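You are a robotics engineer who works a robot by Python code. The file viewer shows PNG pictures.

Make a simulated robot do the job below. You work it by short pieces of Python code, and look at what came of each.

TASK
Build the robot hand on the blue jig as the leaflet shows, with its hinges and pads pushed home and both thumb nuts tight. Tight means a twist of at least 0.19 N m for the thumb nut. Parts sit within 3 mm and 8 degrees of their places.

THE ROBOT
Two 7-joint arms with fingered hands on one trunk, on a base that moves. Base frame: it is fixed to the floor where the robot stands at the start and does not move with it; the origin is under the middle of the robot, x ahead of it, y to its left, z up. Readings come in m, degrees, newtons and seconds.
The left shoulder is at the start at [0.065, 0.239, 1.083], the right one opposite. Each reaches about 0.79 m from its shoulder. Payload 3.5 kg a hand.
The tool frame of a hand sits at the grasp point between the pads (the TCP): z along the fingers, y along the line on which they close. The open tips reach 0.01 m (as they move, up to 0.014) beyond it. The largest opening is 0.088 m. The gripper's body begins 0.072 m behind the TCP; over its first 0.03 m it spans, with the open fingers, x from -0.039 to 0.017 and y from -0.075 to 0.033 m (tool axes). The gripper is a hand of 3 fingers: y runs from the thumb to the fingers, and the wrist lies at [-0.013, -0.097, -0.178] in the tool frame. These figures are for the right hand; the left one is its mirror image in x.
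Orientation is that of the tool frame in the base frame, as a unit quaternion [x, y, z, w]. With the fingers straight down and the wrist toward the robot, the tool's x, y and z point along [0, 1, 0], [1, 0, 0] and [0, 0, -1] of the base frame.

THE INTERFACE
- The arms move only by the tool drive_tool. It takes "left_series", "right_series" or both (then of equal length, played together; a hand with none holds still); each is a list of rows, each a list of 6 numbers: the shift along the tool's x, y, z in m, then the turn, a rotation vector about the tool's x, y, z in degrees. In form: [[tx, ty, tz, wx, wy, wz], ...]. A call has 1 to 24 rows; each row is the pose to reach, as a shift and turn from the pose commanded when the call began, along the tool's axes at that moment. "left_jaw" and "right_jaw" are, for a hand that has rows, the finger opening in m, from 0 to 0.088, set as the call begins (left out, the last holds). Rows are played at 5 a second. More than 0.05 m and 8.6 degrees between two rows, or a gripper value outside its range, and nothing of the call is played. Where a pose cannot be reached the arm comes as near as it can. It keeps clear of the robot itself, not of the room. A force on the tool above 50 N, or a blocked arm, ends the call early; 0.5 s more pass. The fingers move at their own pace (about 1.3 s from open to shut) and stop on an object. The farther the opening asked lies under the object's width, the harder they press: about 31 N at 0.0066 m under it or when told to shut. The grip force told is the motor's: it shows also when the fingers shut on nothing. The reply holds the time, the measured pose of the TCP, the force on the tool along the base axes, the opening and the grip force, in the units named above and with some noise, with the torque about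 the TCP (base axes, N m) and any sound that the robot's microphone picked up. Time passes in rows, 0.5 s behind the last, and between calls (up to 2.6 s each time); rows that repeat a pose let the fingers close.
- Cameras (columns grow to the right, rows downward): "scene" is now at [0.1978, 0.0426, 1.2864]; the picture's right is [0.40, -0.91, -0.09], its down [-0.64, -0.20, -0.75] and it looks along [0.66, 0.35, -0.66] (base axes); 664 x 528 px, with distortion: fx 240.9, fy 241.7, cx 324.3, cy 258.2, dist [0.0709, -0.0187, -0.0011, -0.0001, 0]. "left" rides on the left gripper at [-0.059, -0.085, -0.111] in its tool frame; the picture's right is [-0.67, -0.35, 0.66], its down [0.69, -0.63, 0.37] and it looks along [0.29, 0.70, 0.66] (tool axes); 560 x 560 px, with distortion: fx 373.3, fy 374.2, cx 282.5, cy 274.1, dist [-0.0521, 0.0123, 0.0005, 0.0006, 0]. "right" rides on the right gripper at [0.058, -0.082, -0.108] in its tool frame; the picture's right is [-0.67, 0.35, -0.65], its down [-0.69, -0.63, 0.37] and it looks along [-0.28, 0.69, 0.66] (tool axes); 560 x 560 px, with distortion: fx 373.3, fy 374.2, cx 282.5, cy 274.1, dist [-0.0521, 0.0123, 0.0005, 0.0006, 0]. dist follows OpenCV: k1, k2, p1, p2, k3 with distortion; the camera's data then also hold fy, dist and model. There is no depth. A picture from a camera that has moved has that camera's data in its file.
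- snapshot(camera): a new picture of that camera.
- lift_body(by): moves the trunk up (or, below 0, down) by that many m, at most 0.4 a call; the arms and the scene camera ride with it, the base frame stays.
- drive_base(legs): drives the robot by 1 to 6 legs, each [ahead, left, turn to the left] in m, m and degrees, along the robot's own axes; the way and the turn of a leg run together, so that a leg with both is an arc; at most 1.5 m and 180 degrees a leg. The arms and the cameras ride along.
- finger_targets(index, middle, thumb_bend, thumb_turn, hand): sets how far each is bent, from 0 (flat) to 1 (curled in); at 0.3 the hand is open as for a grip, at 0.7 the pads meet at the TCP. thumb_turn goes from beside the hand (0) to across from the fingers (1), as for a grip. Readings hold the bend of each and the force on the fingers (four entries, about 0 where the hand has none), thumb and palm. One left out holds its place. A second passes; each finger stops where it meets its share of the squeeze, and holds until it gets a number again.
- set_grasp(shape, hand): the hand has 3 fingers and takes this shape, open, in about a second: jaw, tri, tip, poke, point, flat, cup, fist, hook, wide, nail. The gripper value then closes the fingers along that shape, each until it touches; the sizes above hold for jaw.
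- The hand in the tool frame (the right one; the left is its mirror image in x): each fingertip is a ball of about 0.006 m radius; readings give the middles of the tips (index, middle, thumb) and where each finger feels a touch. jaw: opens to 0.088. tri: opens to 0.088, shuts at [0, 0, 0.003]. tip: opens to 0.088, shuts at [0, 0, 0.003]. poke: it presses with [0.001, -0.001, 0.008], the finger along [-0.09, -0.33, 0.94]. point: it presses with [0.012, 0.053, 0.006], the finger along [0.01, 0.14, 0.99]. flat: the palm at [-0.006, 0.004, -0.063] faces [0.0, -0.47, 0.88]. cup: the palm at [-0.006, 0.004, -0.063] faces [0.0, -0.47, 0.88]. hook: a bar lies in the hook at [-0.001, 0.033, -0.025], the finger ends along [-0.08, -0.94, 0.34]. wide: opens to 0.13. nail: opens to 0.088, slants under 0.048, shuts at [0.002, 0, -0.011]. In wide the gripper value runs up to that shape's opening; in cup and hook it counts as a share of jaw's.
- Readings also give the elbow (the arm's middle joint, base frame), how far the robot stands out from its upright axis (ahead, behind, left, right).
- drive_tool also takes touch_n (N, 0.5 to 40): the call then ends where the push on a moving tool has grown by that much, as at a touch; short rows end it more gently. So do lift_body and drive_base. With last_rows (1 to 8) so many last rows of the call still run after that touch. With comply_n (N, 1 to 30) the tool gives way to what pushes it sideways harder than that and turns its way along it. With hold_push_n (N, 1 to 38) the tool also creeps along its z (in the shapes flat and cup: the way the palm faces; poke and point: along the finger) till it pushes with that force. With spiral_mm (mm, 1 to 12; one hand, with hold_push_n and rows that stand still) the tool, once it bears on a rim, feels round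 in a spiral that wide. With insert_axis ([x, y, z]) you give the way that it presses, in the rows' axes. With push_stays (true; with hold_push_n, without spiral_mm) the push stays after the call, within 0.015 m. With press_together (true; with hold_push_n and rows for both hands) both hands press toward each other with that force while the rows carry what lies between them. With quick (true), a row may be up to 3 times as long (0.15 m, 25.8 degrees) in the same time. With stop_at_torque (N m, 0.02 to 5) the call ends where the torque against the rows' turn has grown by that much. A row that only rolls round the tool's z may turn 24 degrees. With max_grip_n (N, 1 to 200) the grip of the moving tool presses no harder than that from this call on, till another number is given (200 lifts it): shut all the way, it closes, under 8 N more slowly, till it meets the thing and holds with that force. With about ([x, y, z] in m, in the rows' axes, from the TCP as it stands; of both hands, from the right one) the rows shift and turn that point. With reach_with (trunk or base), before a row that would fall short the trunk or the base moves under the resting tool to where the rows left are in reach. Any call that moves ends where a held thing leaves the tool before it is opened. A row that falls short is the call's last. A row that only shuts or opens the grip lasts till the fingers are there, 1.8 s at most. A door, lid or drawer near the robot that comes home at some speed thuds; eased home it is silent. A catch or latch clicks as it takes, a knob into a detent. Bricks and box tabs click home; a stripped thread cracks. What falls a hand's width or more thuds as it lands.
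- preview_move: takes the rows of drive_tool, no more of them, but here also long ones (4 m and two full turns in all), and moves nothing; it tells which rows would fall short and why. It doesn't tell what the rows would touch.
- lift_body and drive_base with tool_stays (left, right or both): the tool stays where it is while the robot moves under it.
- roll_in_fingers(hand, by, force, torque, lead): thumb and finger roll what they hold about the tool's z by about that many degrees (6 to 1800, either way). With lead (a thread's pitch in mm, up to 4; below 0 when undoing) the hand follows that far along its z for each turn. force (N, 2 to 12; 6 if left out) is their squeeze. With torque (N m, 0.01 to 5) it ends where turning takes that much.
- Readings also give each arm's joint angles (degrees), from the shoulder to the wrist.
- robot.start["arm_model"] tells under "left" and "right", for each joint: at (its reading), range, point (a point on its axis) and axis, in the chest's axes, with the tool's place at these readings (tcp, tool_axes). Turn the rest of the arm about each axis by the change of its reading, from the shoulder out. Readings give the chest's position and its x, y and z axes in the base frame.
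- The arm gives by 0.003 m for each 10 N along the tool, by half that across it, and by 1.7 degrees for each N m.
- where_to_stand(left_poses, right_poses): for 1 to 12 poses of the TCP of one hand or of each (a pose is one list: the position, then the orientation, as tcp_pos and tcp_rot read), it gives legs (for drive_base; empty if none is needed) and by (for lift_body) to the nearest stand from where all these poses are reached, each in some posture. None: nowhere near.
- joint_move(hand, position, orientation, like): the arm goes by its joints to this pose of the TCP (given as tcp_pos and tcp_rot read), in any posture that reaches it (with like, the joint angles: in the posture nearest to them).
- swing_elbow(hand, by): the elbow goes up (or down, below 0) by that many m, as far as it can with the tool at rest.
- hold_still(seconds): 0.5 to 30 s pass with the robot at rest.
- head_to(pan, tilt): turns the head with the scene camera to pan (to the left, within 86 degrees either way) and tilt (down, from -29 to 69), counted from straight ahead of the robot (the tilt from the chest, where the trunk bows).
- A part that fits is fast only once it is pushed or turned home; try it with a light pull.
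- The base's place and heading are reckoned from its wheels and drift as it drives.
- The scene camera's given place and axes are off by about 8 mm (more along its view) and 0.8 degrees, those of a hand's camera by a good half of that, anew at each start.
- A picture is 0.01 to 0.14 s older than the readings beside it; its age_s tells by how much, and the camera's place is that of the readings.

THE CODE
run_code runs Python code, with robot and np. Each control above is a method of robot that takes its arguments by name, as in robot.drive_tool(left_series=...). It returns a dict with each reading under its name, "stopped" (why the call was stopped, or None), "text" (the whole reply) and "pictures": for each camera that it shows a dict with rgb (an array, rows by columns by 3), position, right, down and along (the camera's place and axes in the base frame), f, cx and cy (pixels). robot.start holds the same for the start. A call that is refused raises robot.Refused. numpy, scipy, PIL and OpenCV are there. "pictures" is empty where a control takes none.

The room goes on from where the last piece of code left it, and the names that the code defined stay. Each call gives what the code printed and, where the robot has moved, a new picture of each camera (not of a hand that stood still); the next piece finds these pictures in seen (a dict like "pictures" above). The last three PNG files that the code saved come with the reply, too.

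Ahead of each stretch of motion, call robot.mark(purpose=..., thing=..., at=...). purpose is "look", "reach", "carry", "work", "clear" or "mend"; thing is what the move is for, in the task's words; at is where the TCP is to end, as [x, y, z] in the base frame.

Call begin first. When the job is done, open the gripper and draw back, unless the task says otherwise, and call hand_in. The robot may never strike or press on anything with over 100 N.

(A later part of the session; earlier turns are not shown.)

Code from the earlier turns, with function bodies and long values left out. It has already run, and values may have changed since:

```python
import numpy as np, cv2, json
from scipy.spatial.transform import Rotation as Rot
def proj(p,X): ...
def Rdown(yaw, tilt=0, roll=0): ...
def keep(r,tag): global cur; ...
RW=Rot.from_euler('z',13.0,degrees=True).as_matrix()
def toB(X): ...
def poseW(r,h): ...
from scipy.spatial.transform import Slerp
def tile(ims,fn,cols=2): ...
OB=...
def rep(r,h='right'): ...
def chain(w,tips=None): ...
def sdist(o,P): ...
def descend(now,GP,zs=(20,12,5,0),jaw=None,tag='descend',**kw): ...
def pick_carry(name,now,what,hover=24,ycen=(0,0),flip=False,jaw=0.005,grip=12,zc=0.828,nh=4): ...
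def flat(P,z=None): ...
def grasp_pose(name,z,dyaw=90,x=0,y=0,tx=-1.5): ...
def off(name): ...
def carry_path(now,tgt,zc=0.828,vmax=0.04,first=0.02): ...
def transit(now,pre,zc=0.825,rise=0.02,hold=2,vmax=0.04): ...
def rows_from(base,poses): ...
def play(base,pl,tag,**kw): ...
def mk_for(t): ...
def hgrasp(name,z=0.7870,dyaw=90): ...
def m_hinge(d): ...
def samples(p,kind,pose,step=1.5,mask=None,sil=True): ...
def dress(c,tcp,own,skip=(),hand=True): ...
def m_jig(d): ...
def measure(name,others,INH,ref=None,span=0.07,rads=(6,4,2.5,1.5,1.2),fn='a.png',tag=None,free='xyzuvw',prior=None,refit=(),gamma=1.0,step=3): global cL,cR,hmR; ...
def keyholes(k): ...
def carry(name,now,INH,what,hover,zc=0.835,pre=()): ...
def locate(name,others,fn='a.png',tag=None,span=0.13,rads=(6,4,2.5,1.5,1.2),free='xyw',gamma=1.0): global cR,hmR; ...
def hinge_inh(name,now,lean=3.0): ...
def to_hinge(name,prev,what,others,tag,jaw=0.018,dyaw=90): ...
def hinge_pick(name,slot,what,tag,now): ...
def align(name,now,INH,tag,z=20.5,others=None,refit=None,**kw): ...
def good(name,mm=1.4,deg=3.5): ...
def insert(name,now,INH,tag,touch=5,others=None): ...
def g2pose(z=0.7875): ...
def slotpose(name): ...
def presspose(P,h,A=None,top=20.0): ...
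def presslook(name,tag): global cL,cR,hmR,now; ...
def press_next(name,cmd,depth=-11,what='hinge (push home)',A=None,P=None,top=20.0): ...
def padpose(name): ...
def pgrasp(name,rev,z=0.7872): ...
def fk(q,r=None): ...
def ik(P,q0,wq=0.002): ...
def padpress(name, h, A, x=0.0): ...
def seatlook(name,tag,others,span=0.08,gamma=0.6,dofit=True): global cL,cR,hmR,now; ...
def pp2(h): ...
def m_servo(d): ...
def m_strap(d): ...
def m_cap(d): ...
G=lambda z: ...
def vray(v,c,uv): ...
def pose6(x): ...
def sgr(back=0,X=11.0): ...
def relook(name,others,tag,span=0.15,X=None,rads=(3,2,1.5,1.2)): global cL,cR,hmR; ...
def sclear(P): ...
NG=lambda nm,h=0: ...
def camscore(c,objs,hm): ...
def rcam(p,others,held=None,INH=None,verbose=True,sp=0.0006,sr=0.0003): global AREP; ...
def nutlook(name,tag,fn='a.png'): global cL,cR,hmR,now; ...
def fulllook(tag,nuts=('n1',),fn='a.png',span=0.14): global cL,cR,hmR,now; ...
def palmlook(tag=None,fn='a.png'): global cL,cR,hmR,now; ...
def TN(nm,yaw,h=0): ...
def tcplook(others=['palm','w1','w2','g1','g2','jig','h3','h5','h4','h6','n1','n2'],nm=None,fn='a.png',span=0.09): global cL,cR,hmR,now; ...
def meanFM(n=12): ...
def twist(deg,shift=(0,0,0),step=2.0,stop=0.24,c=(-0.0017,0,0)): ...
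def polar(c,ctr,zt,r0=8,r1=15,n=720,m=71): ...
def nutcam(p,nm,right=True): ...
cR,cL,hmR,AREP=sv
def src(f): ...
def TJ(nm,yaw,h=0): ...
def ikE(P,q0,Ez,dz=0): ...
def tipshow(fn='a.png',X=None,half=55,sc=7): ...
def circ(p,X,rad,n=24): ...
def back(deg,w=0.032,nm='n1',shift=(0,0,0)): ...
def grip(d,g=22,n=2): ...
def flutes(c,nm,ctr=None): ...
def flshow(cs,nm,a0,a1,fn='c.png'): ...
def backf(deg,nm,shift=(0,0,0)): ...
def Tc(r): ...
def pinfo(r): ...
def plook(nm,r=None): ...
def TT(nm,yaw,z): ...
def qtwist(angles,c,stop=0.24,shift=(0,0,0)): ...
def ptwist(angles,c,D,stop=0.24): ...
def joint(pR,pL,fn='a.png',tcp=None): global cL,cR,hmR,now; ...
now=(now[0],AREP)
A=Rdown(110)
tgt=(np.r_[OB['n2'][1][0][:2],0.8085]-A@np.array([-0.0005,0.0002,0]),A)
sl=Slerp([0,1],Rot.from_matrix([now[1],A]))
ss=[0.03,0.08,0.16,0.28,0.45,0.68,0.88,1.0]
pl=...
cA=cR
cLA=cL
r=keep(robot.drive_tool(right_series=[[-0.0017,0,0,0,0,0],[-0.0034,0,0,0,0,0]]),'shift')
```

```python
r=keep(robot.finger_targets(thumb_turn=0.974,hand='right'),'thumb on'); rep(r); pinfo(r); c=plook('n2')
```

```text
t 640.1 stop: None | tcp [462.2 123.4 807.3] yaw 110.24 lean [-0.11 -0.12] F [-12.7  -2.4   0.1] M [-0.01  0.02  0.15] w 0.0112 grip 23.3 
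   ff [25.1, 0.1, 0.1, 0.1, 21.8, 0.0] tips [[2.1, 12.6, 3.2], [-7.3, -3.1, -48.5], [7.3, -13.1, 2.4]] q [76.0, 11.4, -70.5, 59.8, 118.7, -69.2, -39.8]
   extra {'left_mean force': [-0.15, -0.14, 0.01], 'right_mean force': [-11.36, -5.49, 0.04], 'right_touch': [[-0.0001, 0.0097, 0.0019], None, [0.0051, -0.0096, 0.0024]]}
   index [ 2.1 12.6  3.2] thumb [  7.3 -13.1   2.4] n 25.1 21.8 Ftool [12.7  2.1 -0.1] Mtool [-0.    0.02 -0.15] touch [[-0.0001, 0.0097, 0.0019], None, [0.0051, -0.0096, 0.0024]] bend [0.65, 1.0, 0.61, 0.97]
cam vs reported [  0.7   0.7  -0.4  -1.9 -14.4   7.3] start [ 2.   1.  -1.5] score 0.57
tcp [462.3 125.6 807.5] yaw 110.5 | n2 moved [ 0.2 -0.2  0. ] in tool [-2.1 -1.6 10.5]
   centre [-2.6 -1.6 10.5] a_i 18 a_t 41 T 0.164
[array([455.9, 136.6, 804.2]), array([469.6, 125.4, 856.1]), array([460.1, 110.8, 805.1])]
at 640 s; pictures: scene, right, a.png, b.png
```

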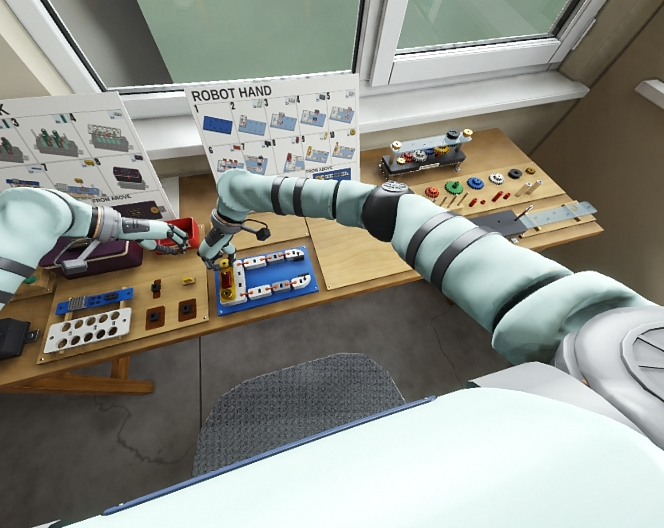

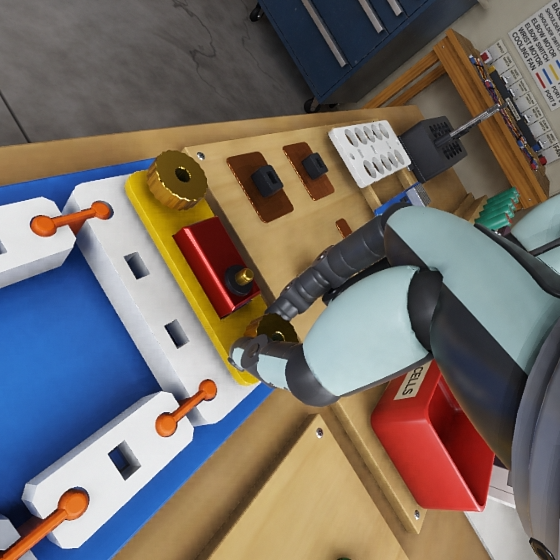

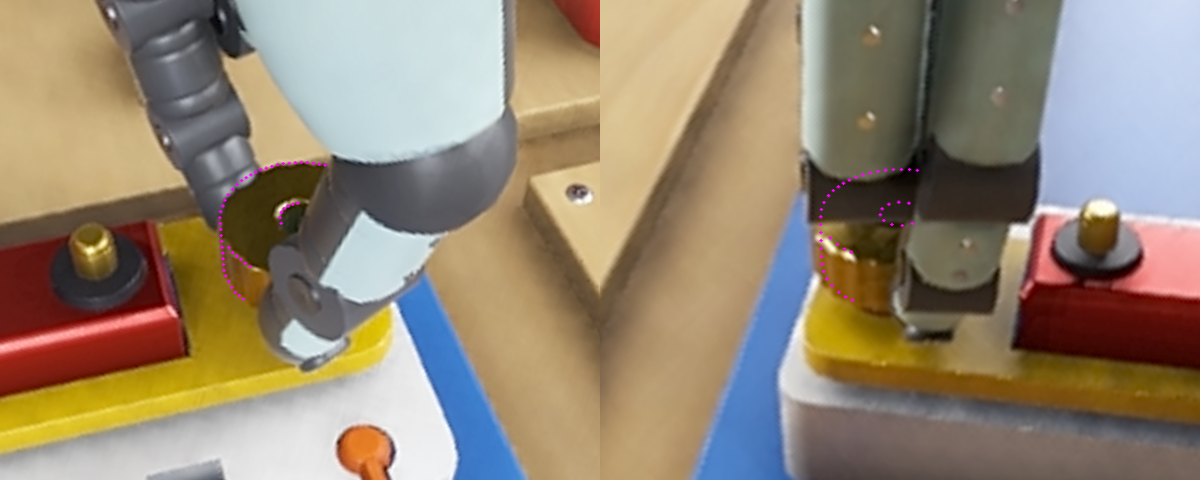

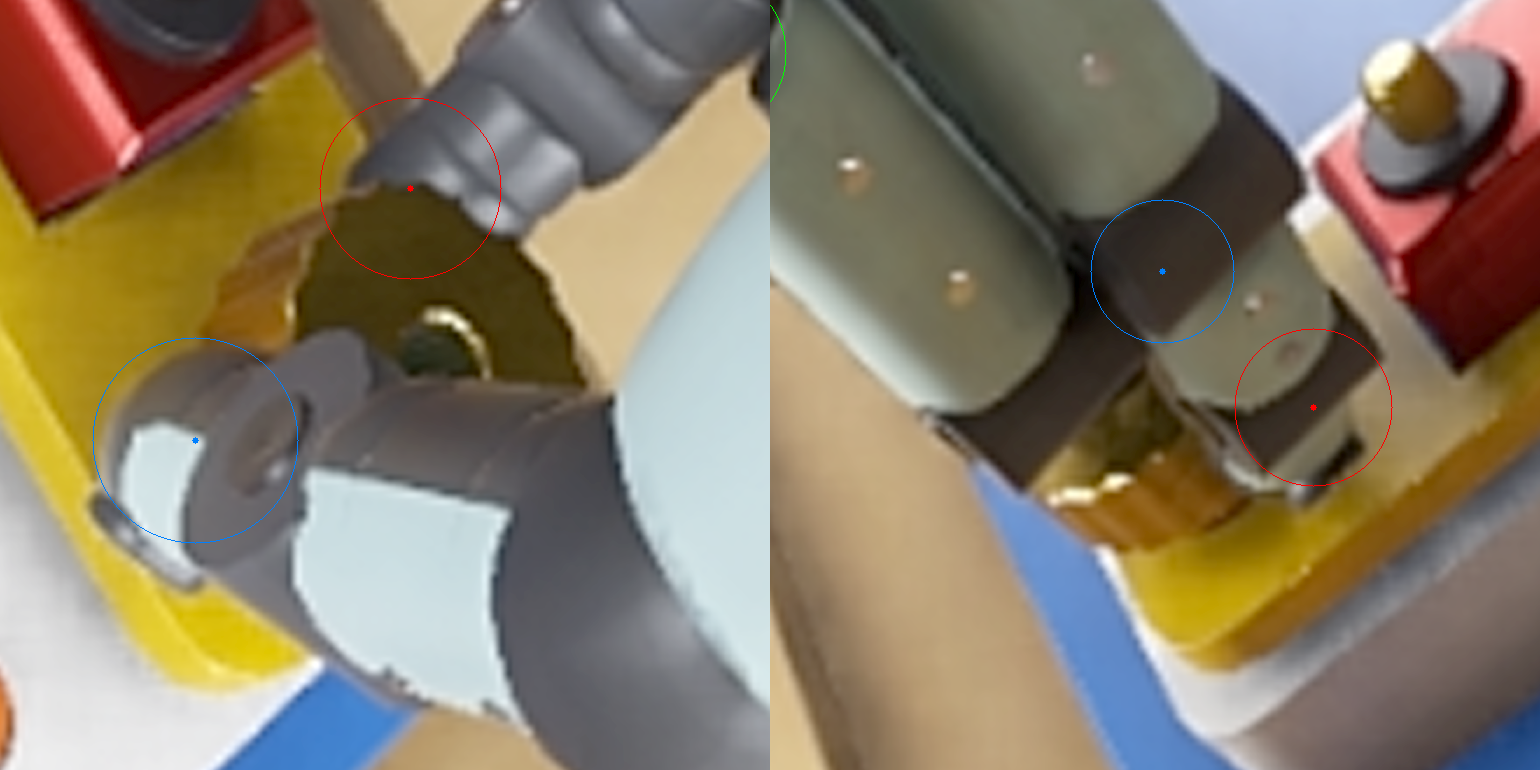

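```python
def Tavg(c,n=12):
    Ms=[];Fs=[];ts=[]
    for i in range(n):
        s=robot.snapshot(camera='scene')
        if 'right_wrist_torque' not in s: print(s.keys()); return
        A=poseW(s,'right')[1]; Fs.append(A.T@(np.array(s['right_wrist_force'])@RW)); Ms.append(A.T@(np.array(s['right_wrist_torque'])@RW)); ts.append(s['time'])
    F=np.mean(Fs,0); M=np.mean(Ms,0); T=-(M[2]-(c[0]*F[1]-c[1]*F[0])*1e-3)
    print('avg F',F.round(1),'Mz',np.round([m[2] for m in Ms],2),'T %.3f'%T,'t',ts[0],ts[-1])
Tavg(c,6)
cB=cR; cLB=cL
r=keep(robot.drive_tool(right_series=[[-0.0014,0,0,0,0,0],[-0.0028,0,0,0,0,0]]),'shift'); rep(r); pinfo(r); c=plook('n2'); Tavg(c,6)
```

```text
dict_keys(['stopped', 'text', 'taken', 'pictures'])
t 640.7 stop: None | tcp [462.7 123.5 808.9] yaw 110.14 lean [-0.22 -0.13] F [-17.1  -4.5  -0.4] M [0.03 0.02 0.13] w 0.0114 grip 25.0 
   ff [27.5, 0.0, 0.0, 0.0, 23.4, 0.0] tips [[2.2, 11.5, 2.9], [-7.3, -3.1, -48.5], [7.3, -13.1, 2.4]] q [76.0, 11.0, -70.3, 58.9, 119.0, -69.6, -40.3]
   extra {'right_touch': [[0.0016, 0.0105, 0.0032], None, [0.0063, -0.0095, 0.0015]], "right joints allow a turn about the tool's z of": [160.0, -30.0]}
   index [ 2.2 11.5  2.9] thumb [  7.3 -13.1   2.4] n 27.5 23.4 Ftool [17.6  1.7  0.5] Mtool [-0.03  0.01 -0.13] touch [[0.0016, 0.0105, 0.0032], None, [0.0063, -0.0095, 0.0015]] bend [0.65, 1.0, 0.61, 0.97]
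cam vs reported [  0.6  -0.4  -0.8  -0.1 -13.    7.1] start [ 2.  -1.   0.5] score 0.57
tcp [463.  125.9 807.5] yaw 110.6 | n2 moved [ 0.2 -0.3  0. ] in tool [-1.3 -1.7 10.5]
   centre [-1.8 -1.7 10.5] a_i 17 a_t 39 T 0.156
[array([457. , 135.9, 804.5]), array([470.4, 125.8, 856.1]), array([460.8, 111.1, 805.2])]
dict_keys(['stopped', 'text', 'taken', 'pictures'])
at 641 s; pictures: scene, a.png, b.png
```

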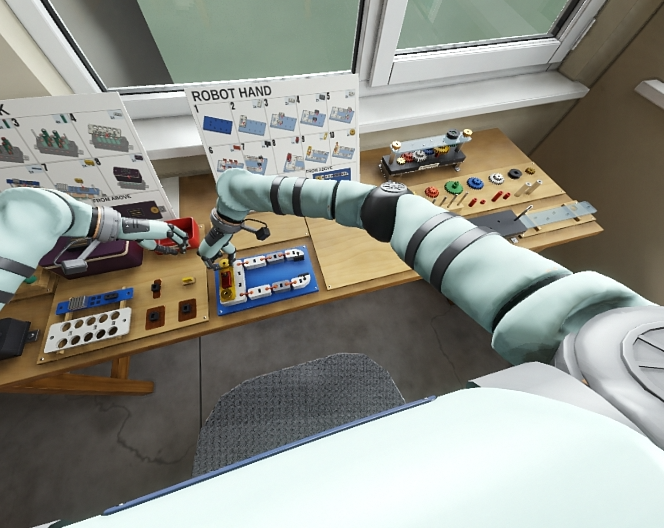

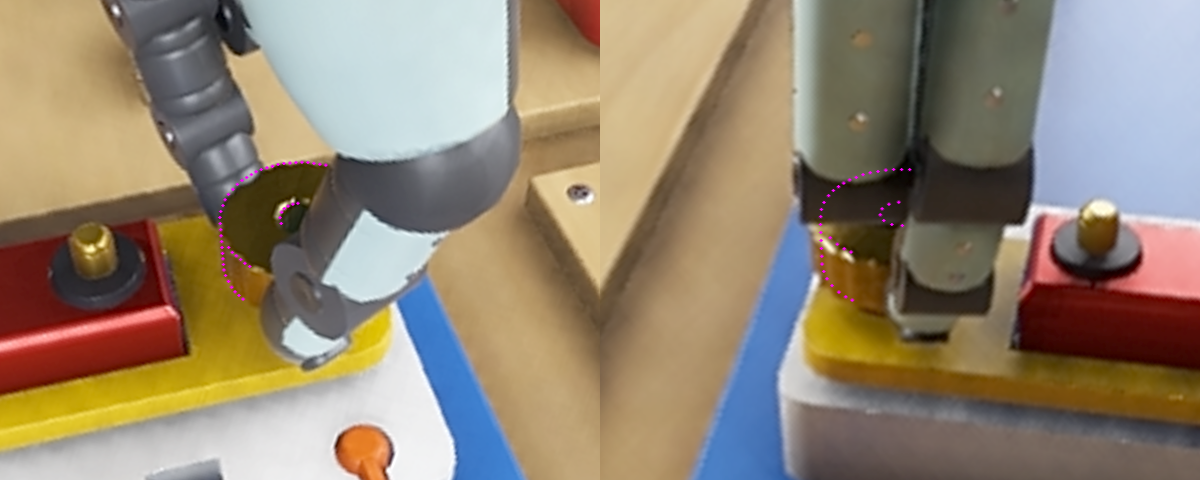

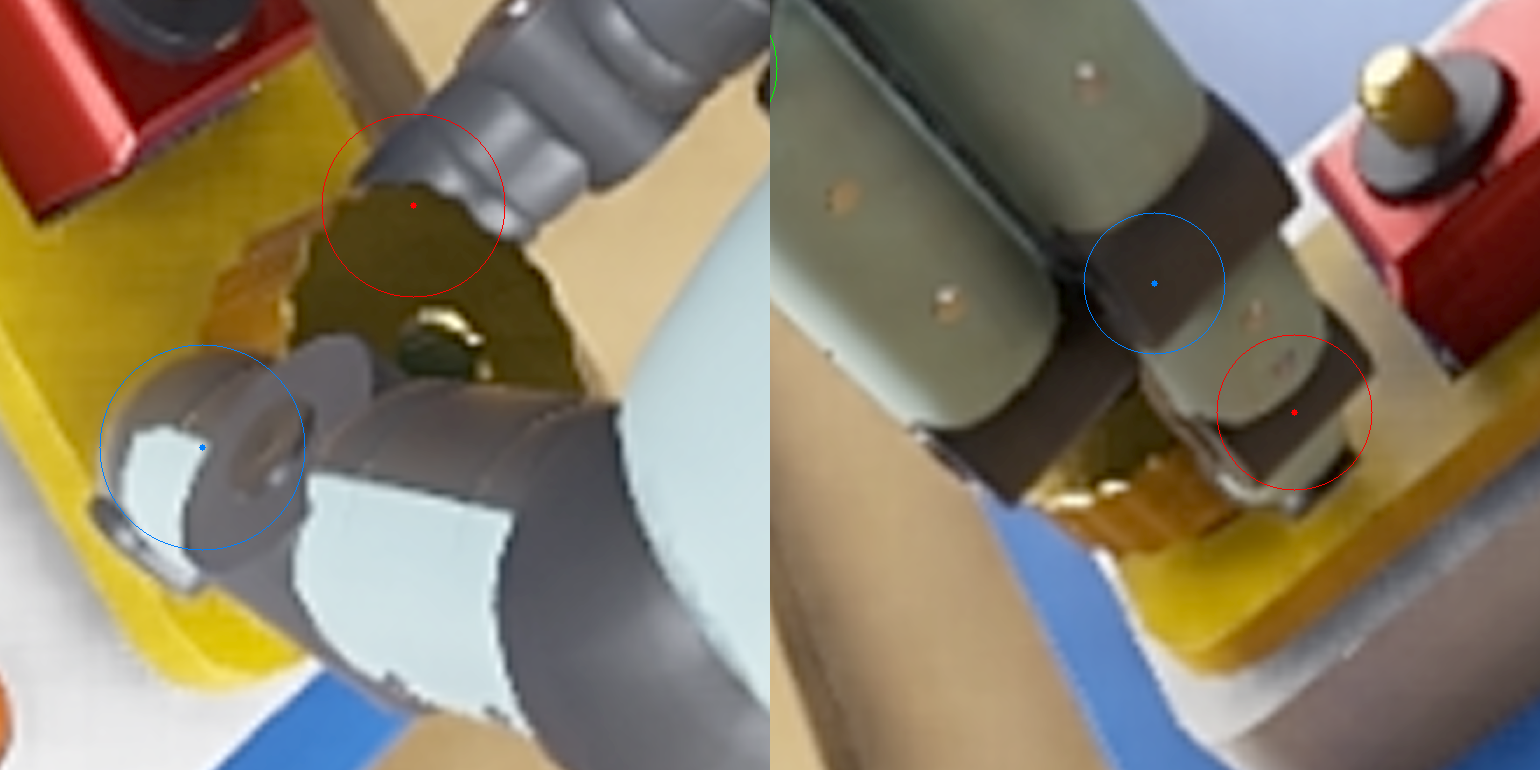

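```python
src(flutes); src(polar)
def crop(c,X,half=22,sc=14):
    u=proj(c,np.array([X]))[0]; x0,y0=u[0]-half,u[1]-half
    im=cv2.warpAffine(c['rgb'],np.array([[sc,0,-x0*sc],[0,sc,-y0*sc]],float),(2*half*sc,2*half*sc),flags=cv2.INTER_CUBIC)
    im=(255*(im/255.)**0.7).astype(np.uint8)
    for k in range(0,2*half*sc,56): cv2.line(im,(k,0),(k,8),(255,0,255),1); cv2.line(im,(0,k),(8,k),(255,0,255),1)
    return im
X=OB['n2'][1][0]+[0.004,0.008,0.009]
tile([crop(c_,X,18,14) for c_ in (cLA,cLB,cL)],'a.png')
flshow([cLA,cLB,cL],'n2',20,128,'b.png')
flshow([cA,cB,cR],'n2',-180%360,360-54,'c.png')
```

```text
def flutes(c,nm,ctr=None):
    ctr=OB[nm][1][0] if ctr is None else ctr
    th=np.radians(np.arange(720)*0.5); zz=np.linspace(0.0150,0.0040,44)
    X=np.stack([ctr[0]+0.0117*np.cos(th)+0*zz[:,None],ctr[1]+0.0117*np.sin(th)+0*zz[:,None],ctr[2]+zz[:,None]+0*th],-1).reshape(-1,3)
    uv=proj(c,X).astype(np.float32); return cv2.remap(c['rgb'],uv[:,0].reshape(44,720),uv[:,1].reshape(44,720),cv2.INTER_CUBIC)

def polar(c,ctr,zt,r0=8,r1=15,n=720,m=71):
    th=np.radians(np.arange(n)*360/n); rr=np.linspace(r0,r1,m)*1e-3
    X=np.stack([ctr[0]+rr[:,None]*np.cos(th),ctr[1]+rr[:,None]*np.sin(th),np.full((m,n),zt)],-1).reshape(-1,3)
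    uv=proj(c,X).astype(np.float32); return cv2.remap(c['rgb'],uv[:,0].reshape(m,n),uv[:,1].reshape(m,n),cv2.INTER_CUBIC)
at 641 s; pictures: a.png, b.png, c.png
```

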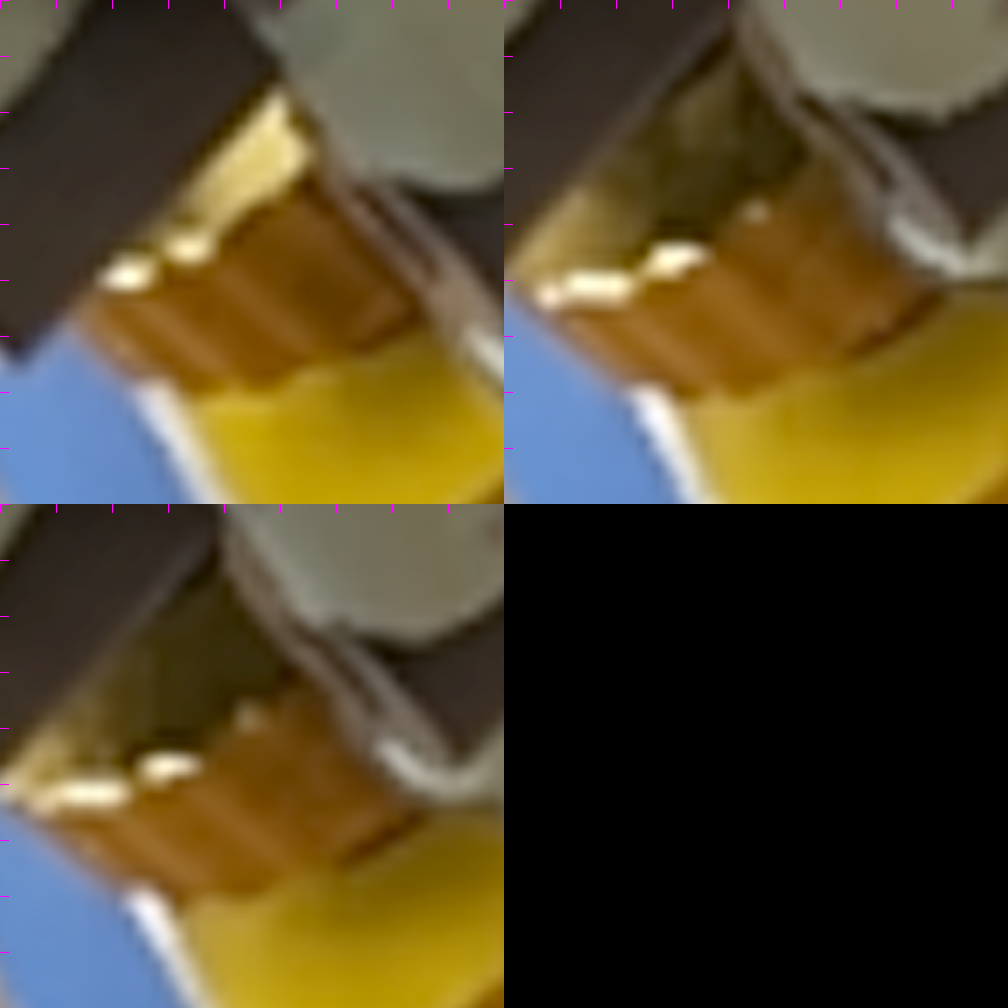

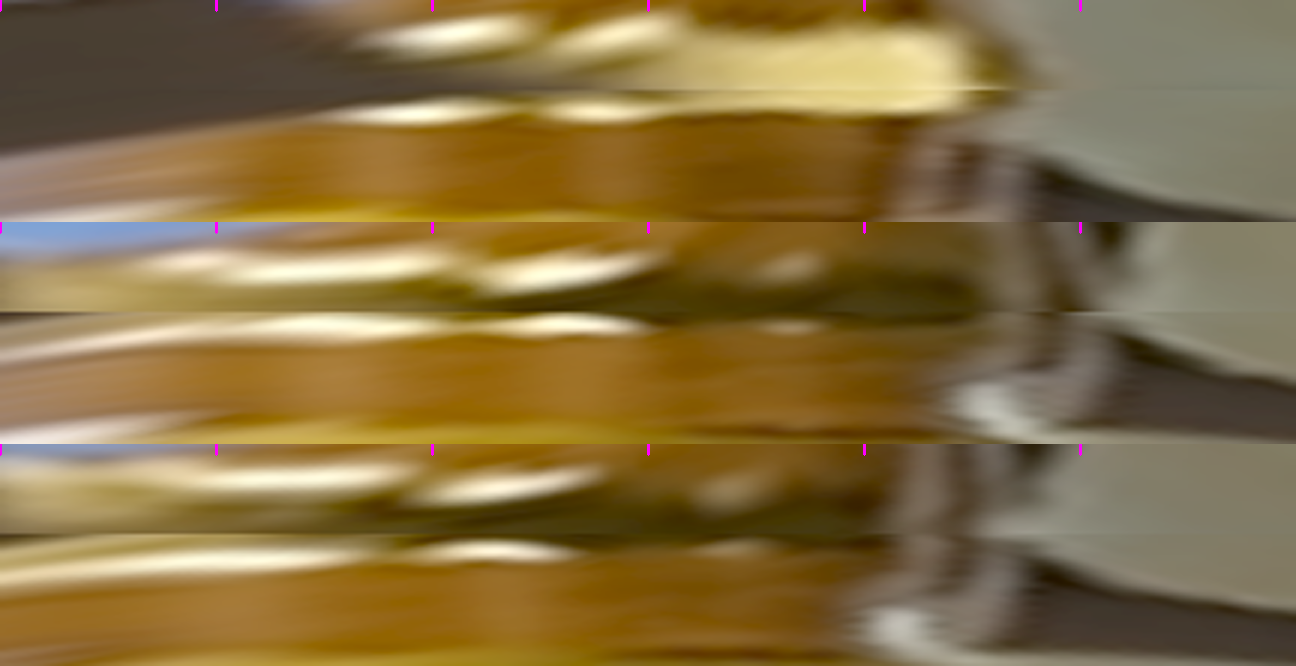

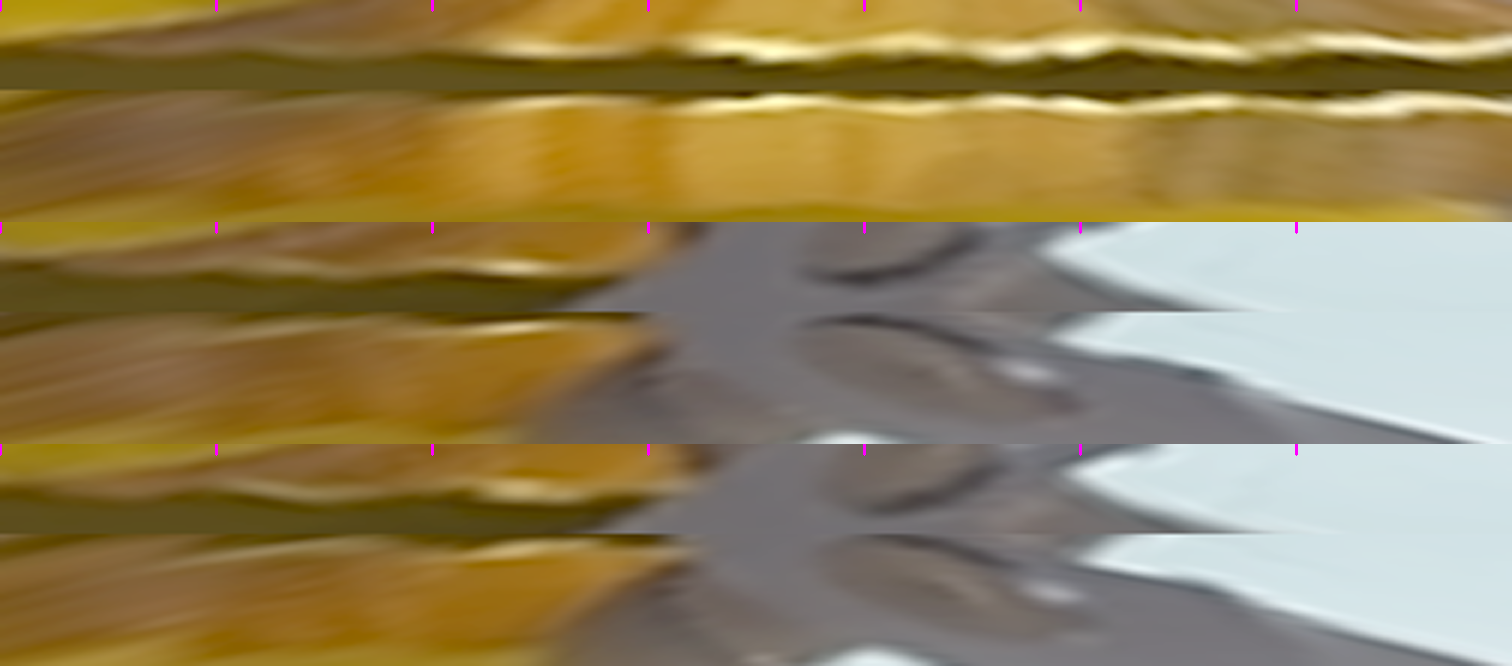

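```python
cC=cR; cLC=cL
r=keep(robot.finger_targets(thumb_turn=0.965,hand='right'),'thumb on'); rep(r); pinfo(r); c=plook('n2')
X=OB['n2'][1][0]+[0.004,0.008,0.009]
tile([crop(c_,X,18,14) for c_ in (cLA,cLB,cLC,cL)],'c.png')
```

```text
t 641.5 stop: None | tcp [462.9 123.6 808.9] yaw 110.24 lean [-0.22 -0.13] F [-16.6  -4.1   0.4] M [0.03 0.04 0.19] w 0.0115 grip 24.8 
   ff [26.9, 0.0, 0.0, 0.0, 23.0, 0.0] tips [[2.2, 11.5, 2.9], [-7.3, -3.1, -48.5], [7.3, -13.1, 2.4]] q [76.1, 10.9, -70.3, 58.8, 119.1, -69.6, -40.4]
   extra {'left_mean force': [0.13, 0.3, 0.28], 'right_mean force': [-15.53, -7.41, -0.03], 'right_touch': [[0.0006, 0.0098, 0.0032], None, [0.0059, -0.0098, 0.0023]]}
   index [ 2.2 11.5  2.9] thumb [  7.3 -13.1   2.4] n 26.9 23.0 Ftool [17.   1.9 -0.3] Mtool [-0.04  0.03 -0.19] touch [[0.0006, 0.0098, 0.0032], None, [0.0059, -0.0098, 0.0023]] bend [0.65, 1.0, 0.61, 0.97]
cam vs reported [  0.5  -0.5  -0.7   0.  -13.7   7.4] start [ 2.  -1.   0.5] score 0.56
tcp [463.2 126.  807.6] yaw 110.7 | n2 moved [ 0.3 -0.2  0. ] in tool [-1.3 -1.7 10.5]
   centre [-1.8 -1.7 10.5] a_i 17 a_t 38 T 0.215
[array([457.1, 136. , 804.6]), array([470.5, 125.9, 856.2]), array([461. , 111.2, 805.2])]
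at 642 s; pictures: scene, a.png, b.png, c.png
```

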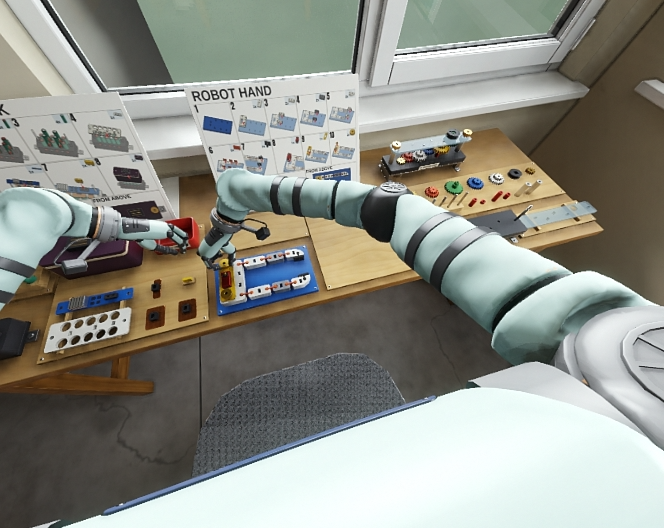

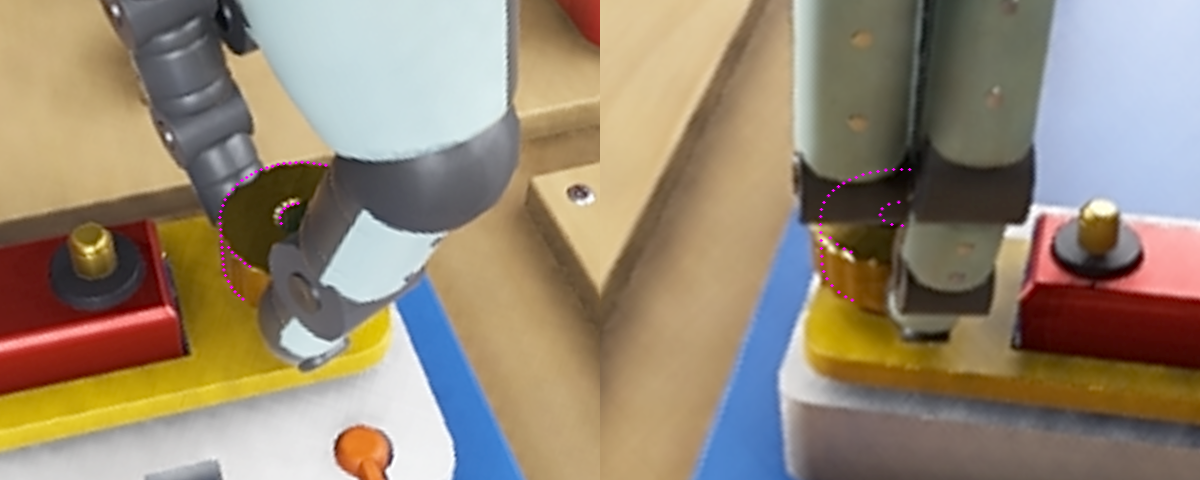

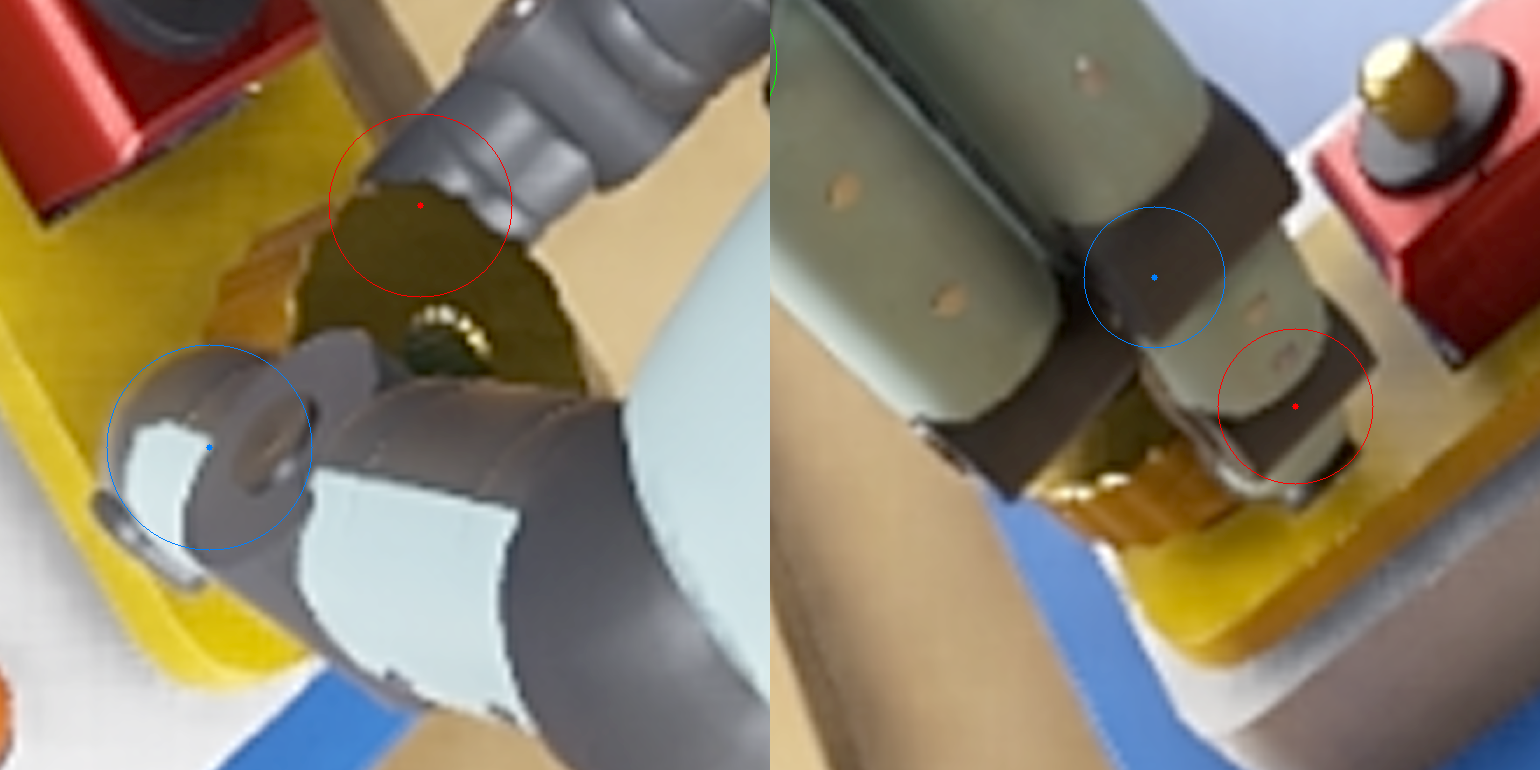

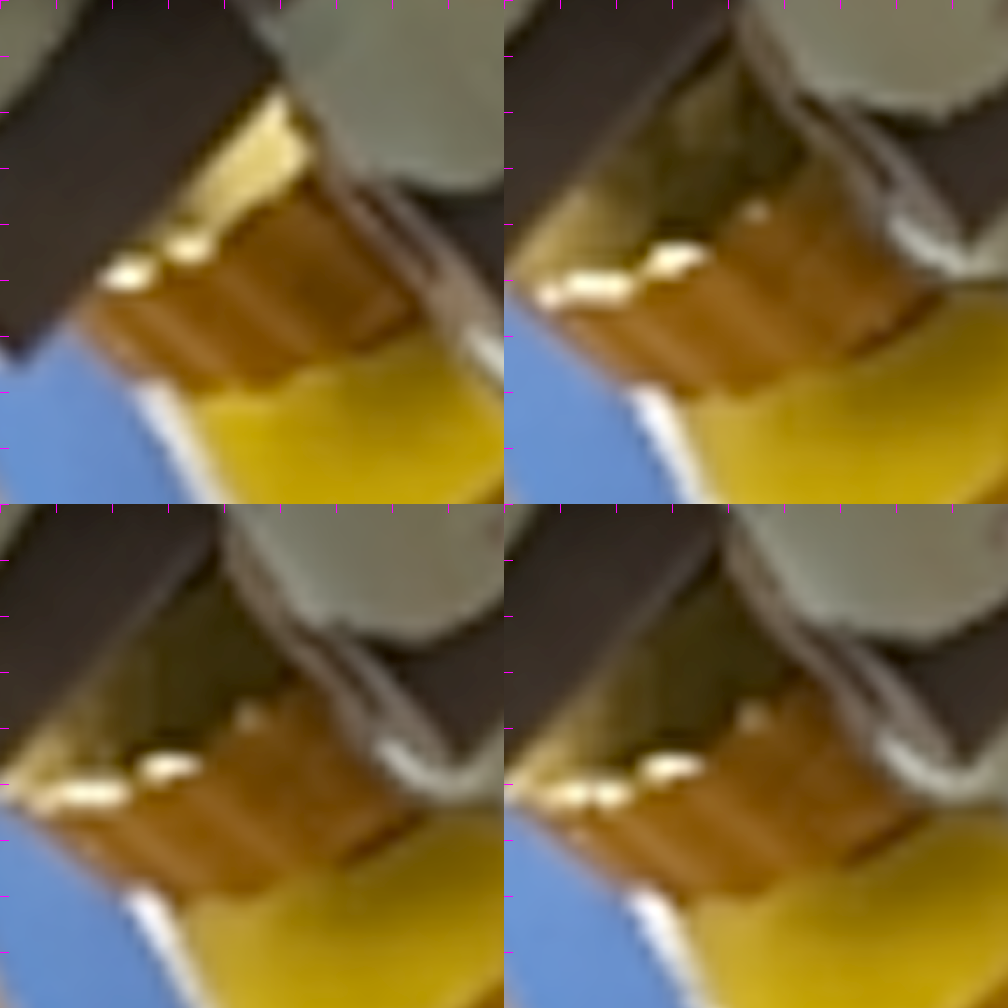

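```python
cD=cR; cLD=cL
r=ptwist([2,4],(0.0,-1.5),(1.0,0),stop=0.15); c=plook('n2')
tile([crop(c_,X,18,14) for c_ in (cLA,cLC,cLD,cL)],'c.png')
```

```text
t 642.1 stop: None | tcp [462.9 123.4 808.9] yaw 106.91 lean [-0.22 -0.35] F [-21.   -3.3   0.2] M [ 0.05 -0.    0.21] w 0.0116 grip 27.2 
   ff [30.4, 0.1, 0.0, 0.0, 24.2, 0.0] tips [[1.1, 13.0, 2.8], [-7.3, -3.1, -48.5], [7.0, -13.4, 2.6]] q [76.0, 12.0, -71.1, 61.1, 116.7, -66.9, -36.5]
   extra {'right_touch': [[0.0011, 0.0098, 0.0037], None, [0.0049, -0.01, 0.0022]], "right joints allow a turn about the tool's z of": [150.0, -30.0]}
   index [ 1.1 13.   2.8] thumb [  7.  -13.4   2.6] n 30.4 24.2 Ftool [21.   3.  -0.1] Mtool [-0.05 -0.02 -0.21] touch [[0.0011, 0.0098, 0.0037], None, [0.0049, -0.01, 0.0022]] bend [0.65, 1.0, 0.61, 0.98]
cam vs reported [  0.6  -1.1  -0.5   1.  -14.6  10. ] start [ 2.  -2.   0.5] score 0.56
tcp [463.1 125.8 807.6] yaw 107.4 | n2 moved [ 0.3 -0.1  0. ] in tool [-1.6 -1.3 10.5]
   centre [-2.1 -1.3 10.5] a_i 13 a_t 37 T 0.232
[array([458.1, 137.8, 804.7]), array([470.5, 125.3, 856.2]), array([460.4, 110.9, 805. ])]
at 642 s; pictures: scene, right, a.png, b.png, c.png
```

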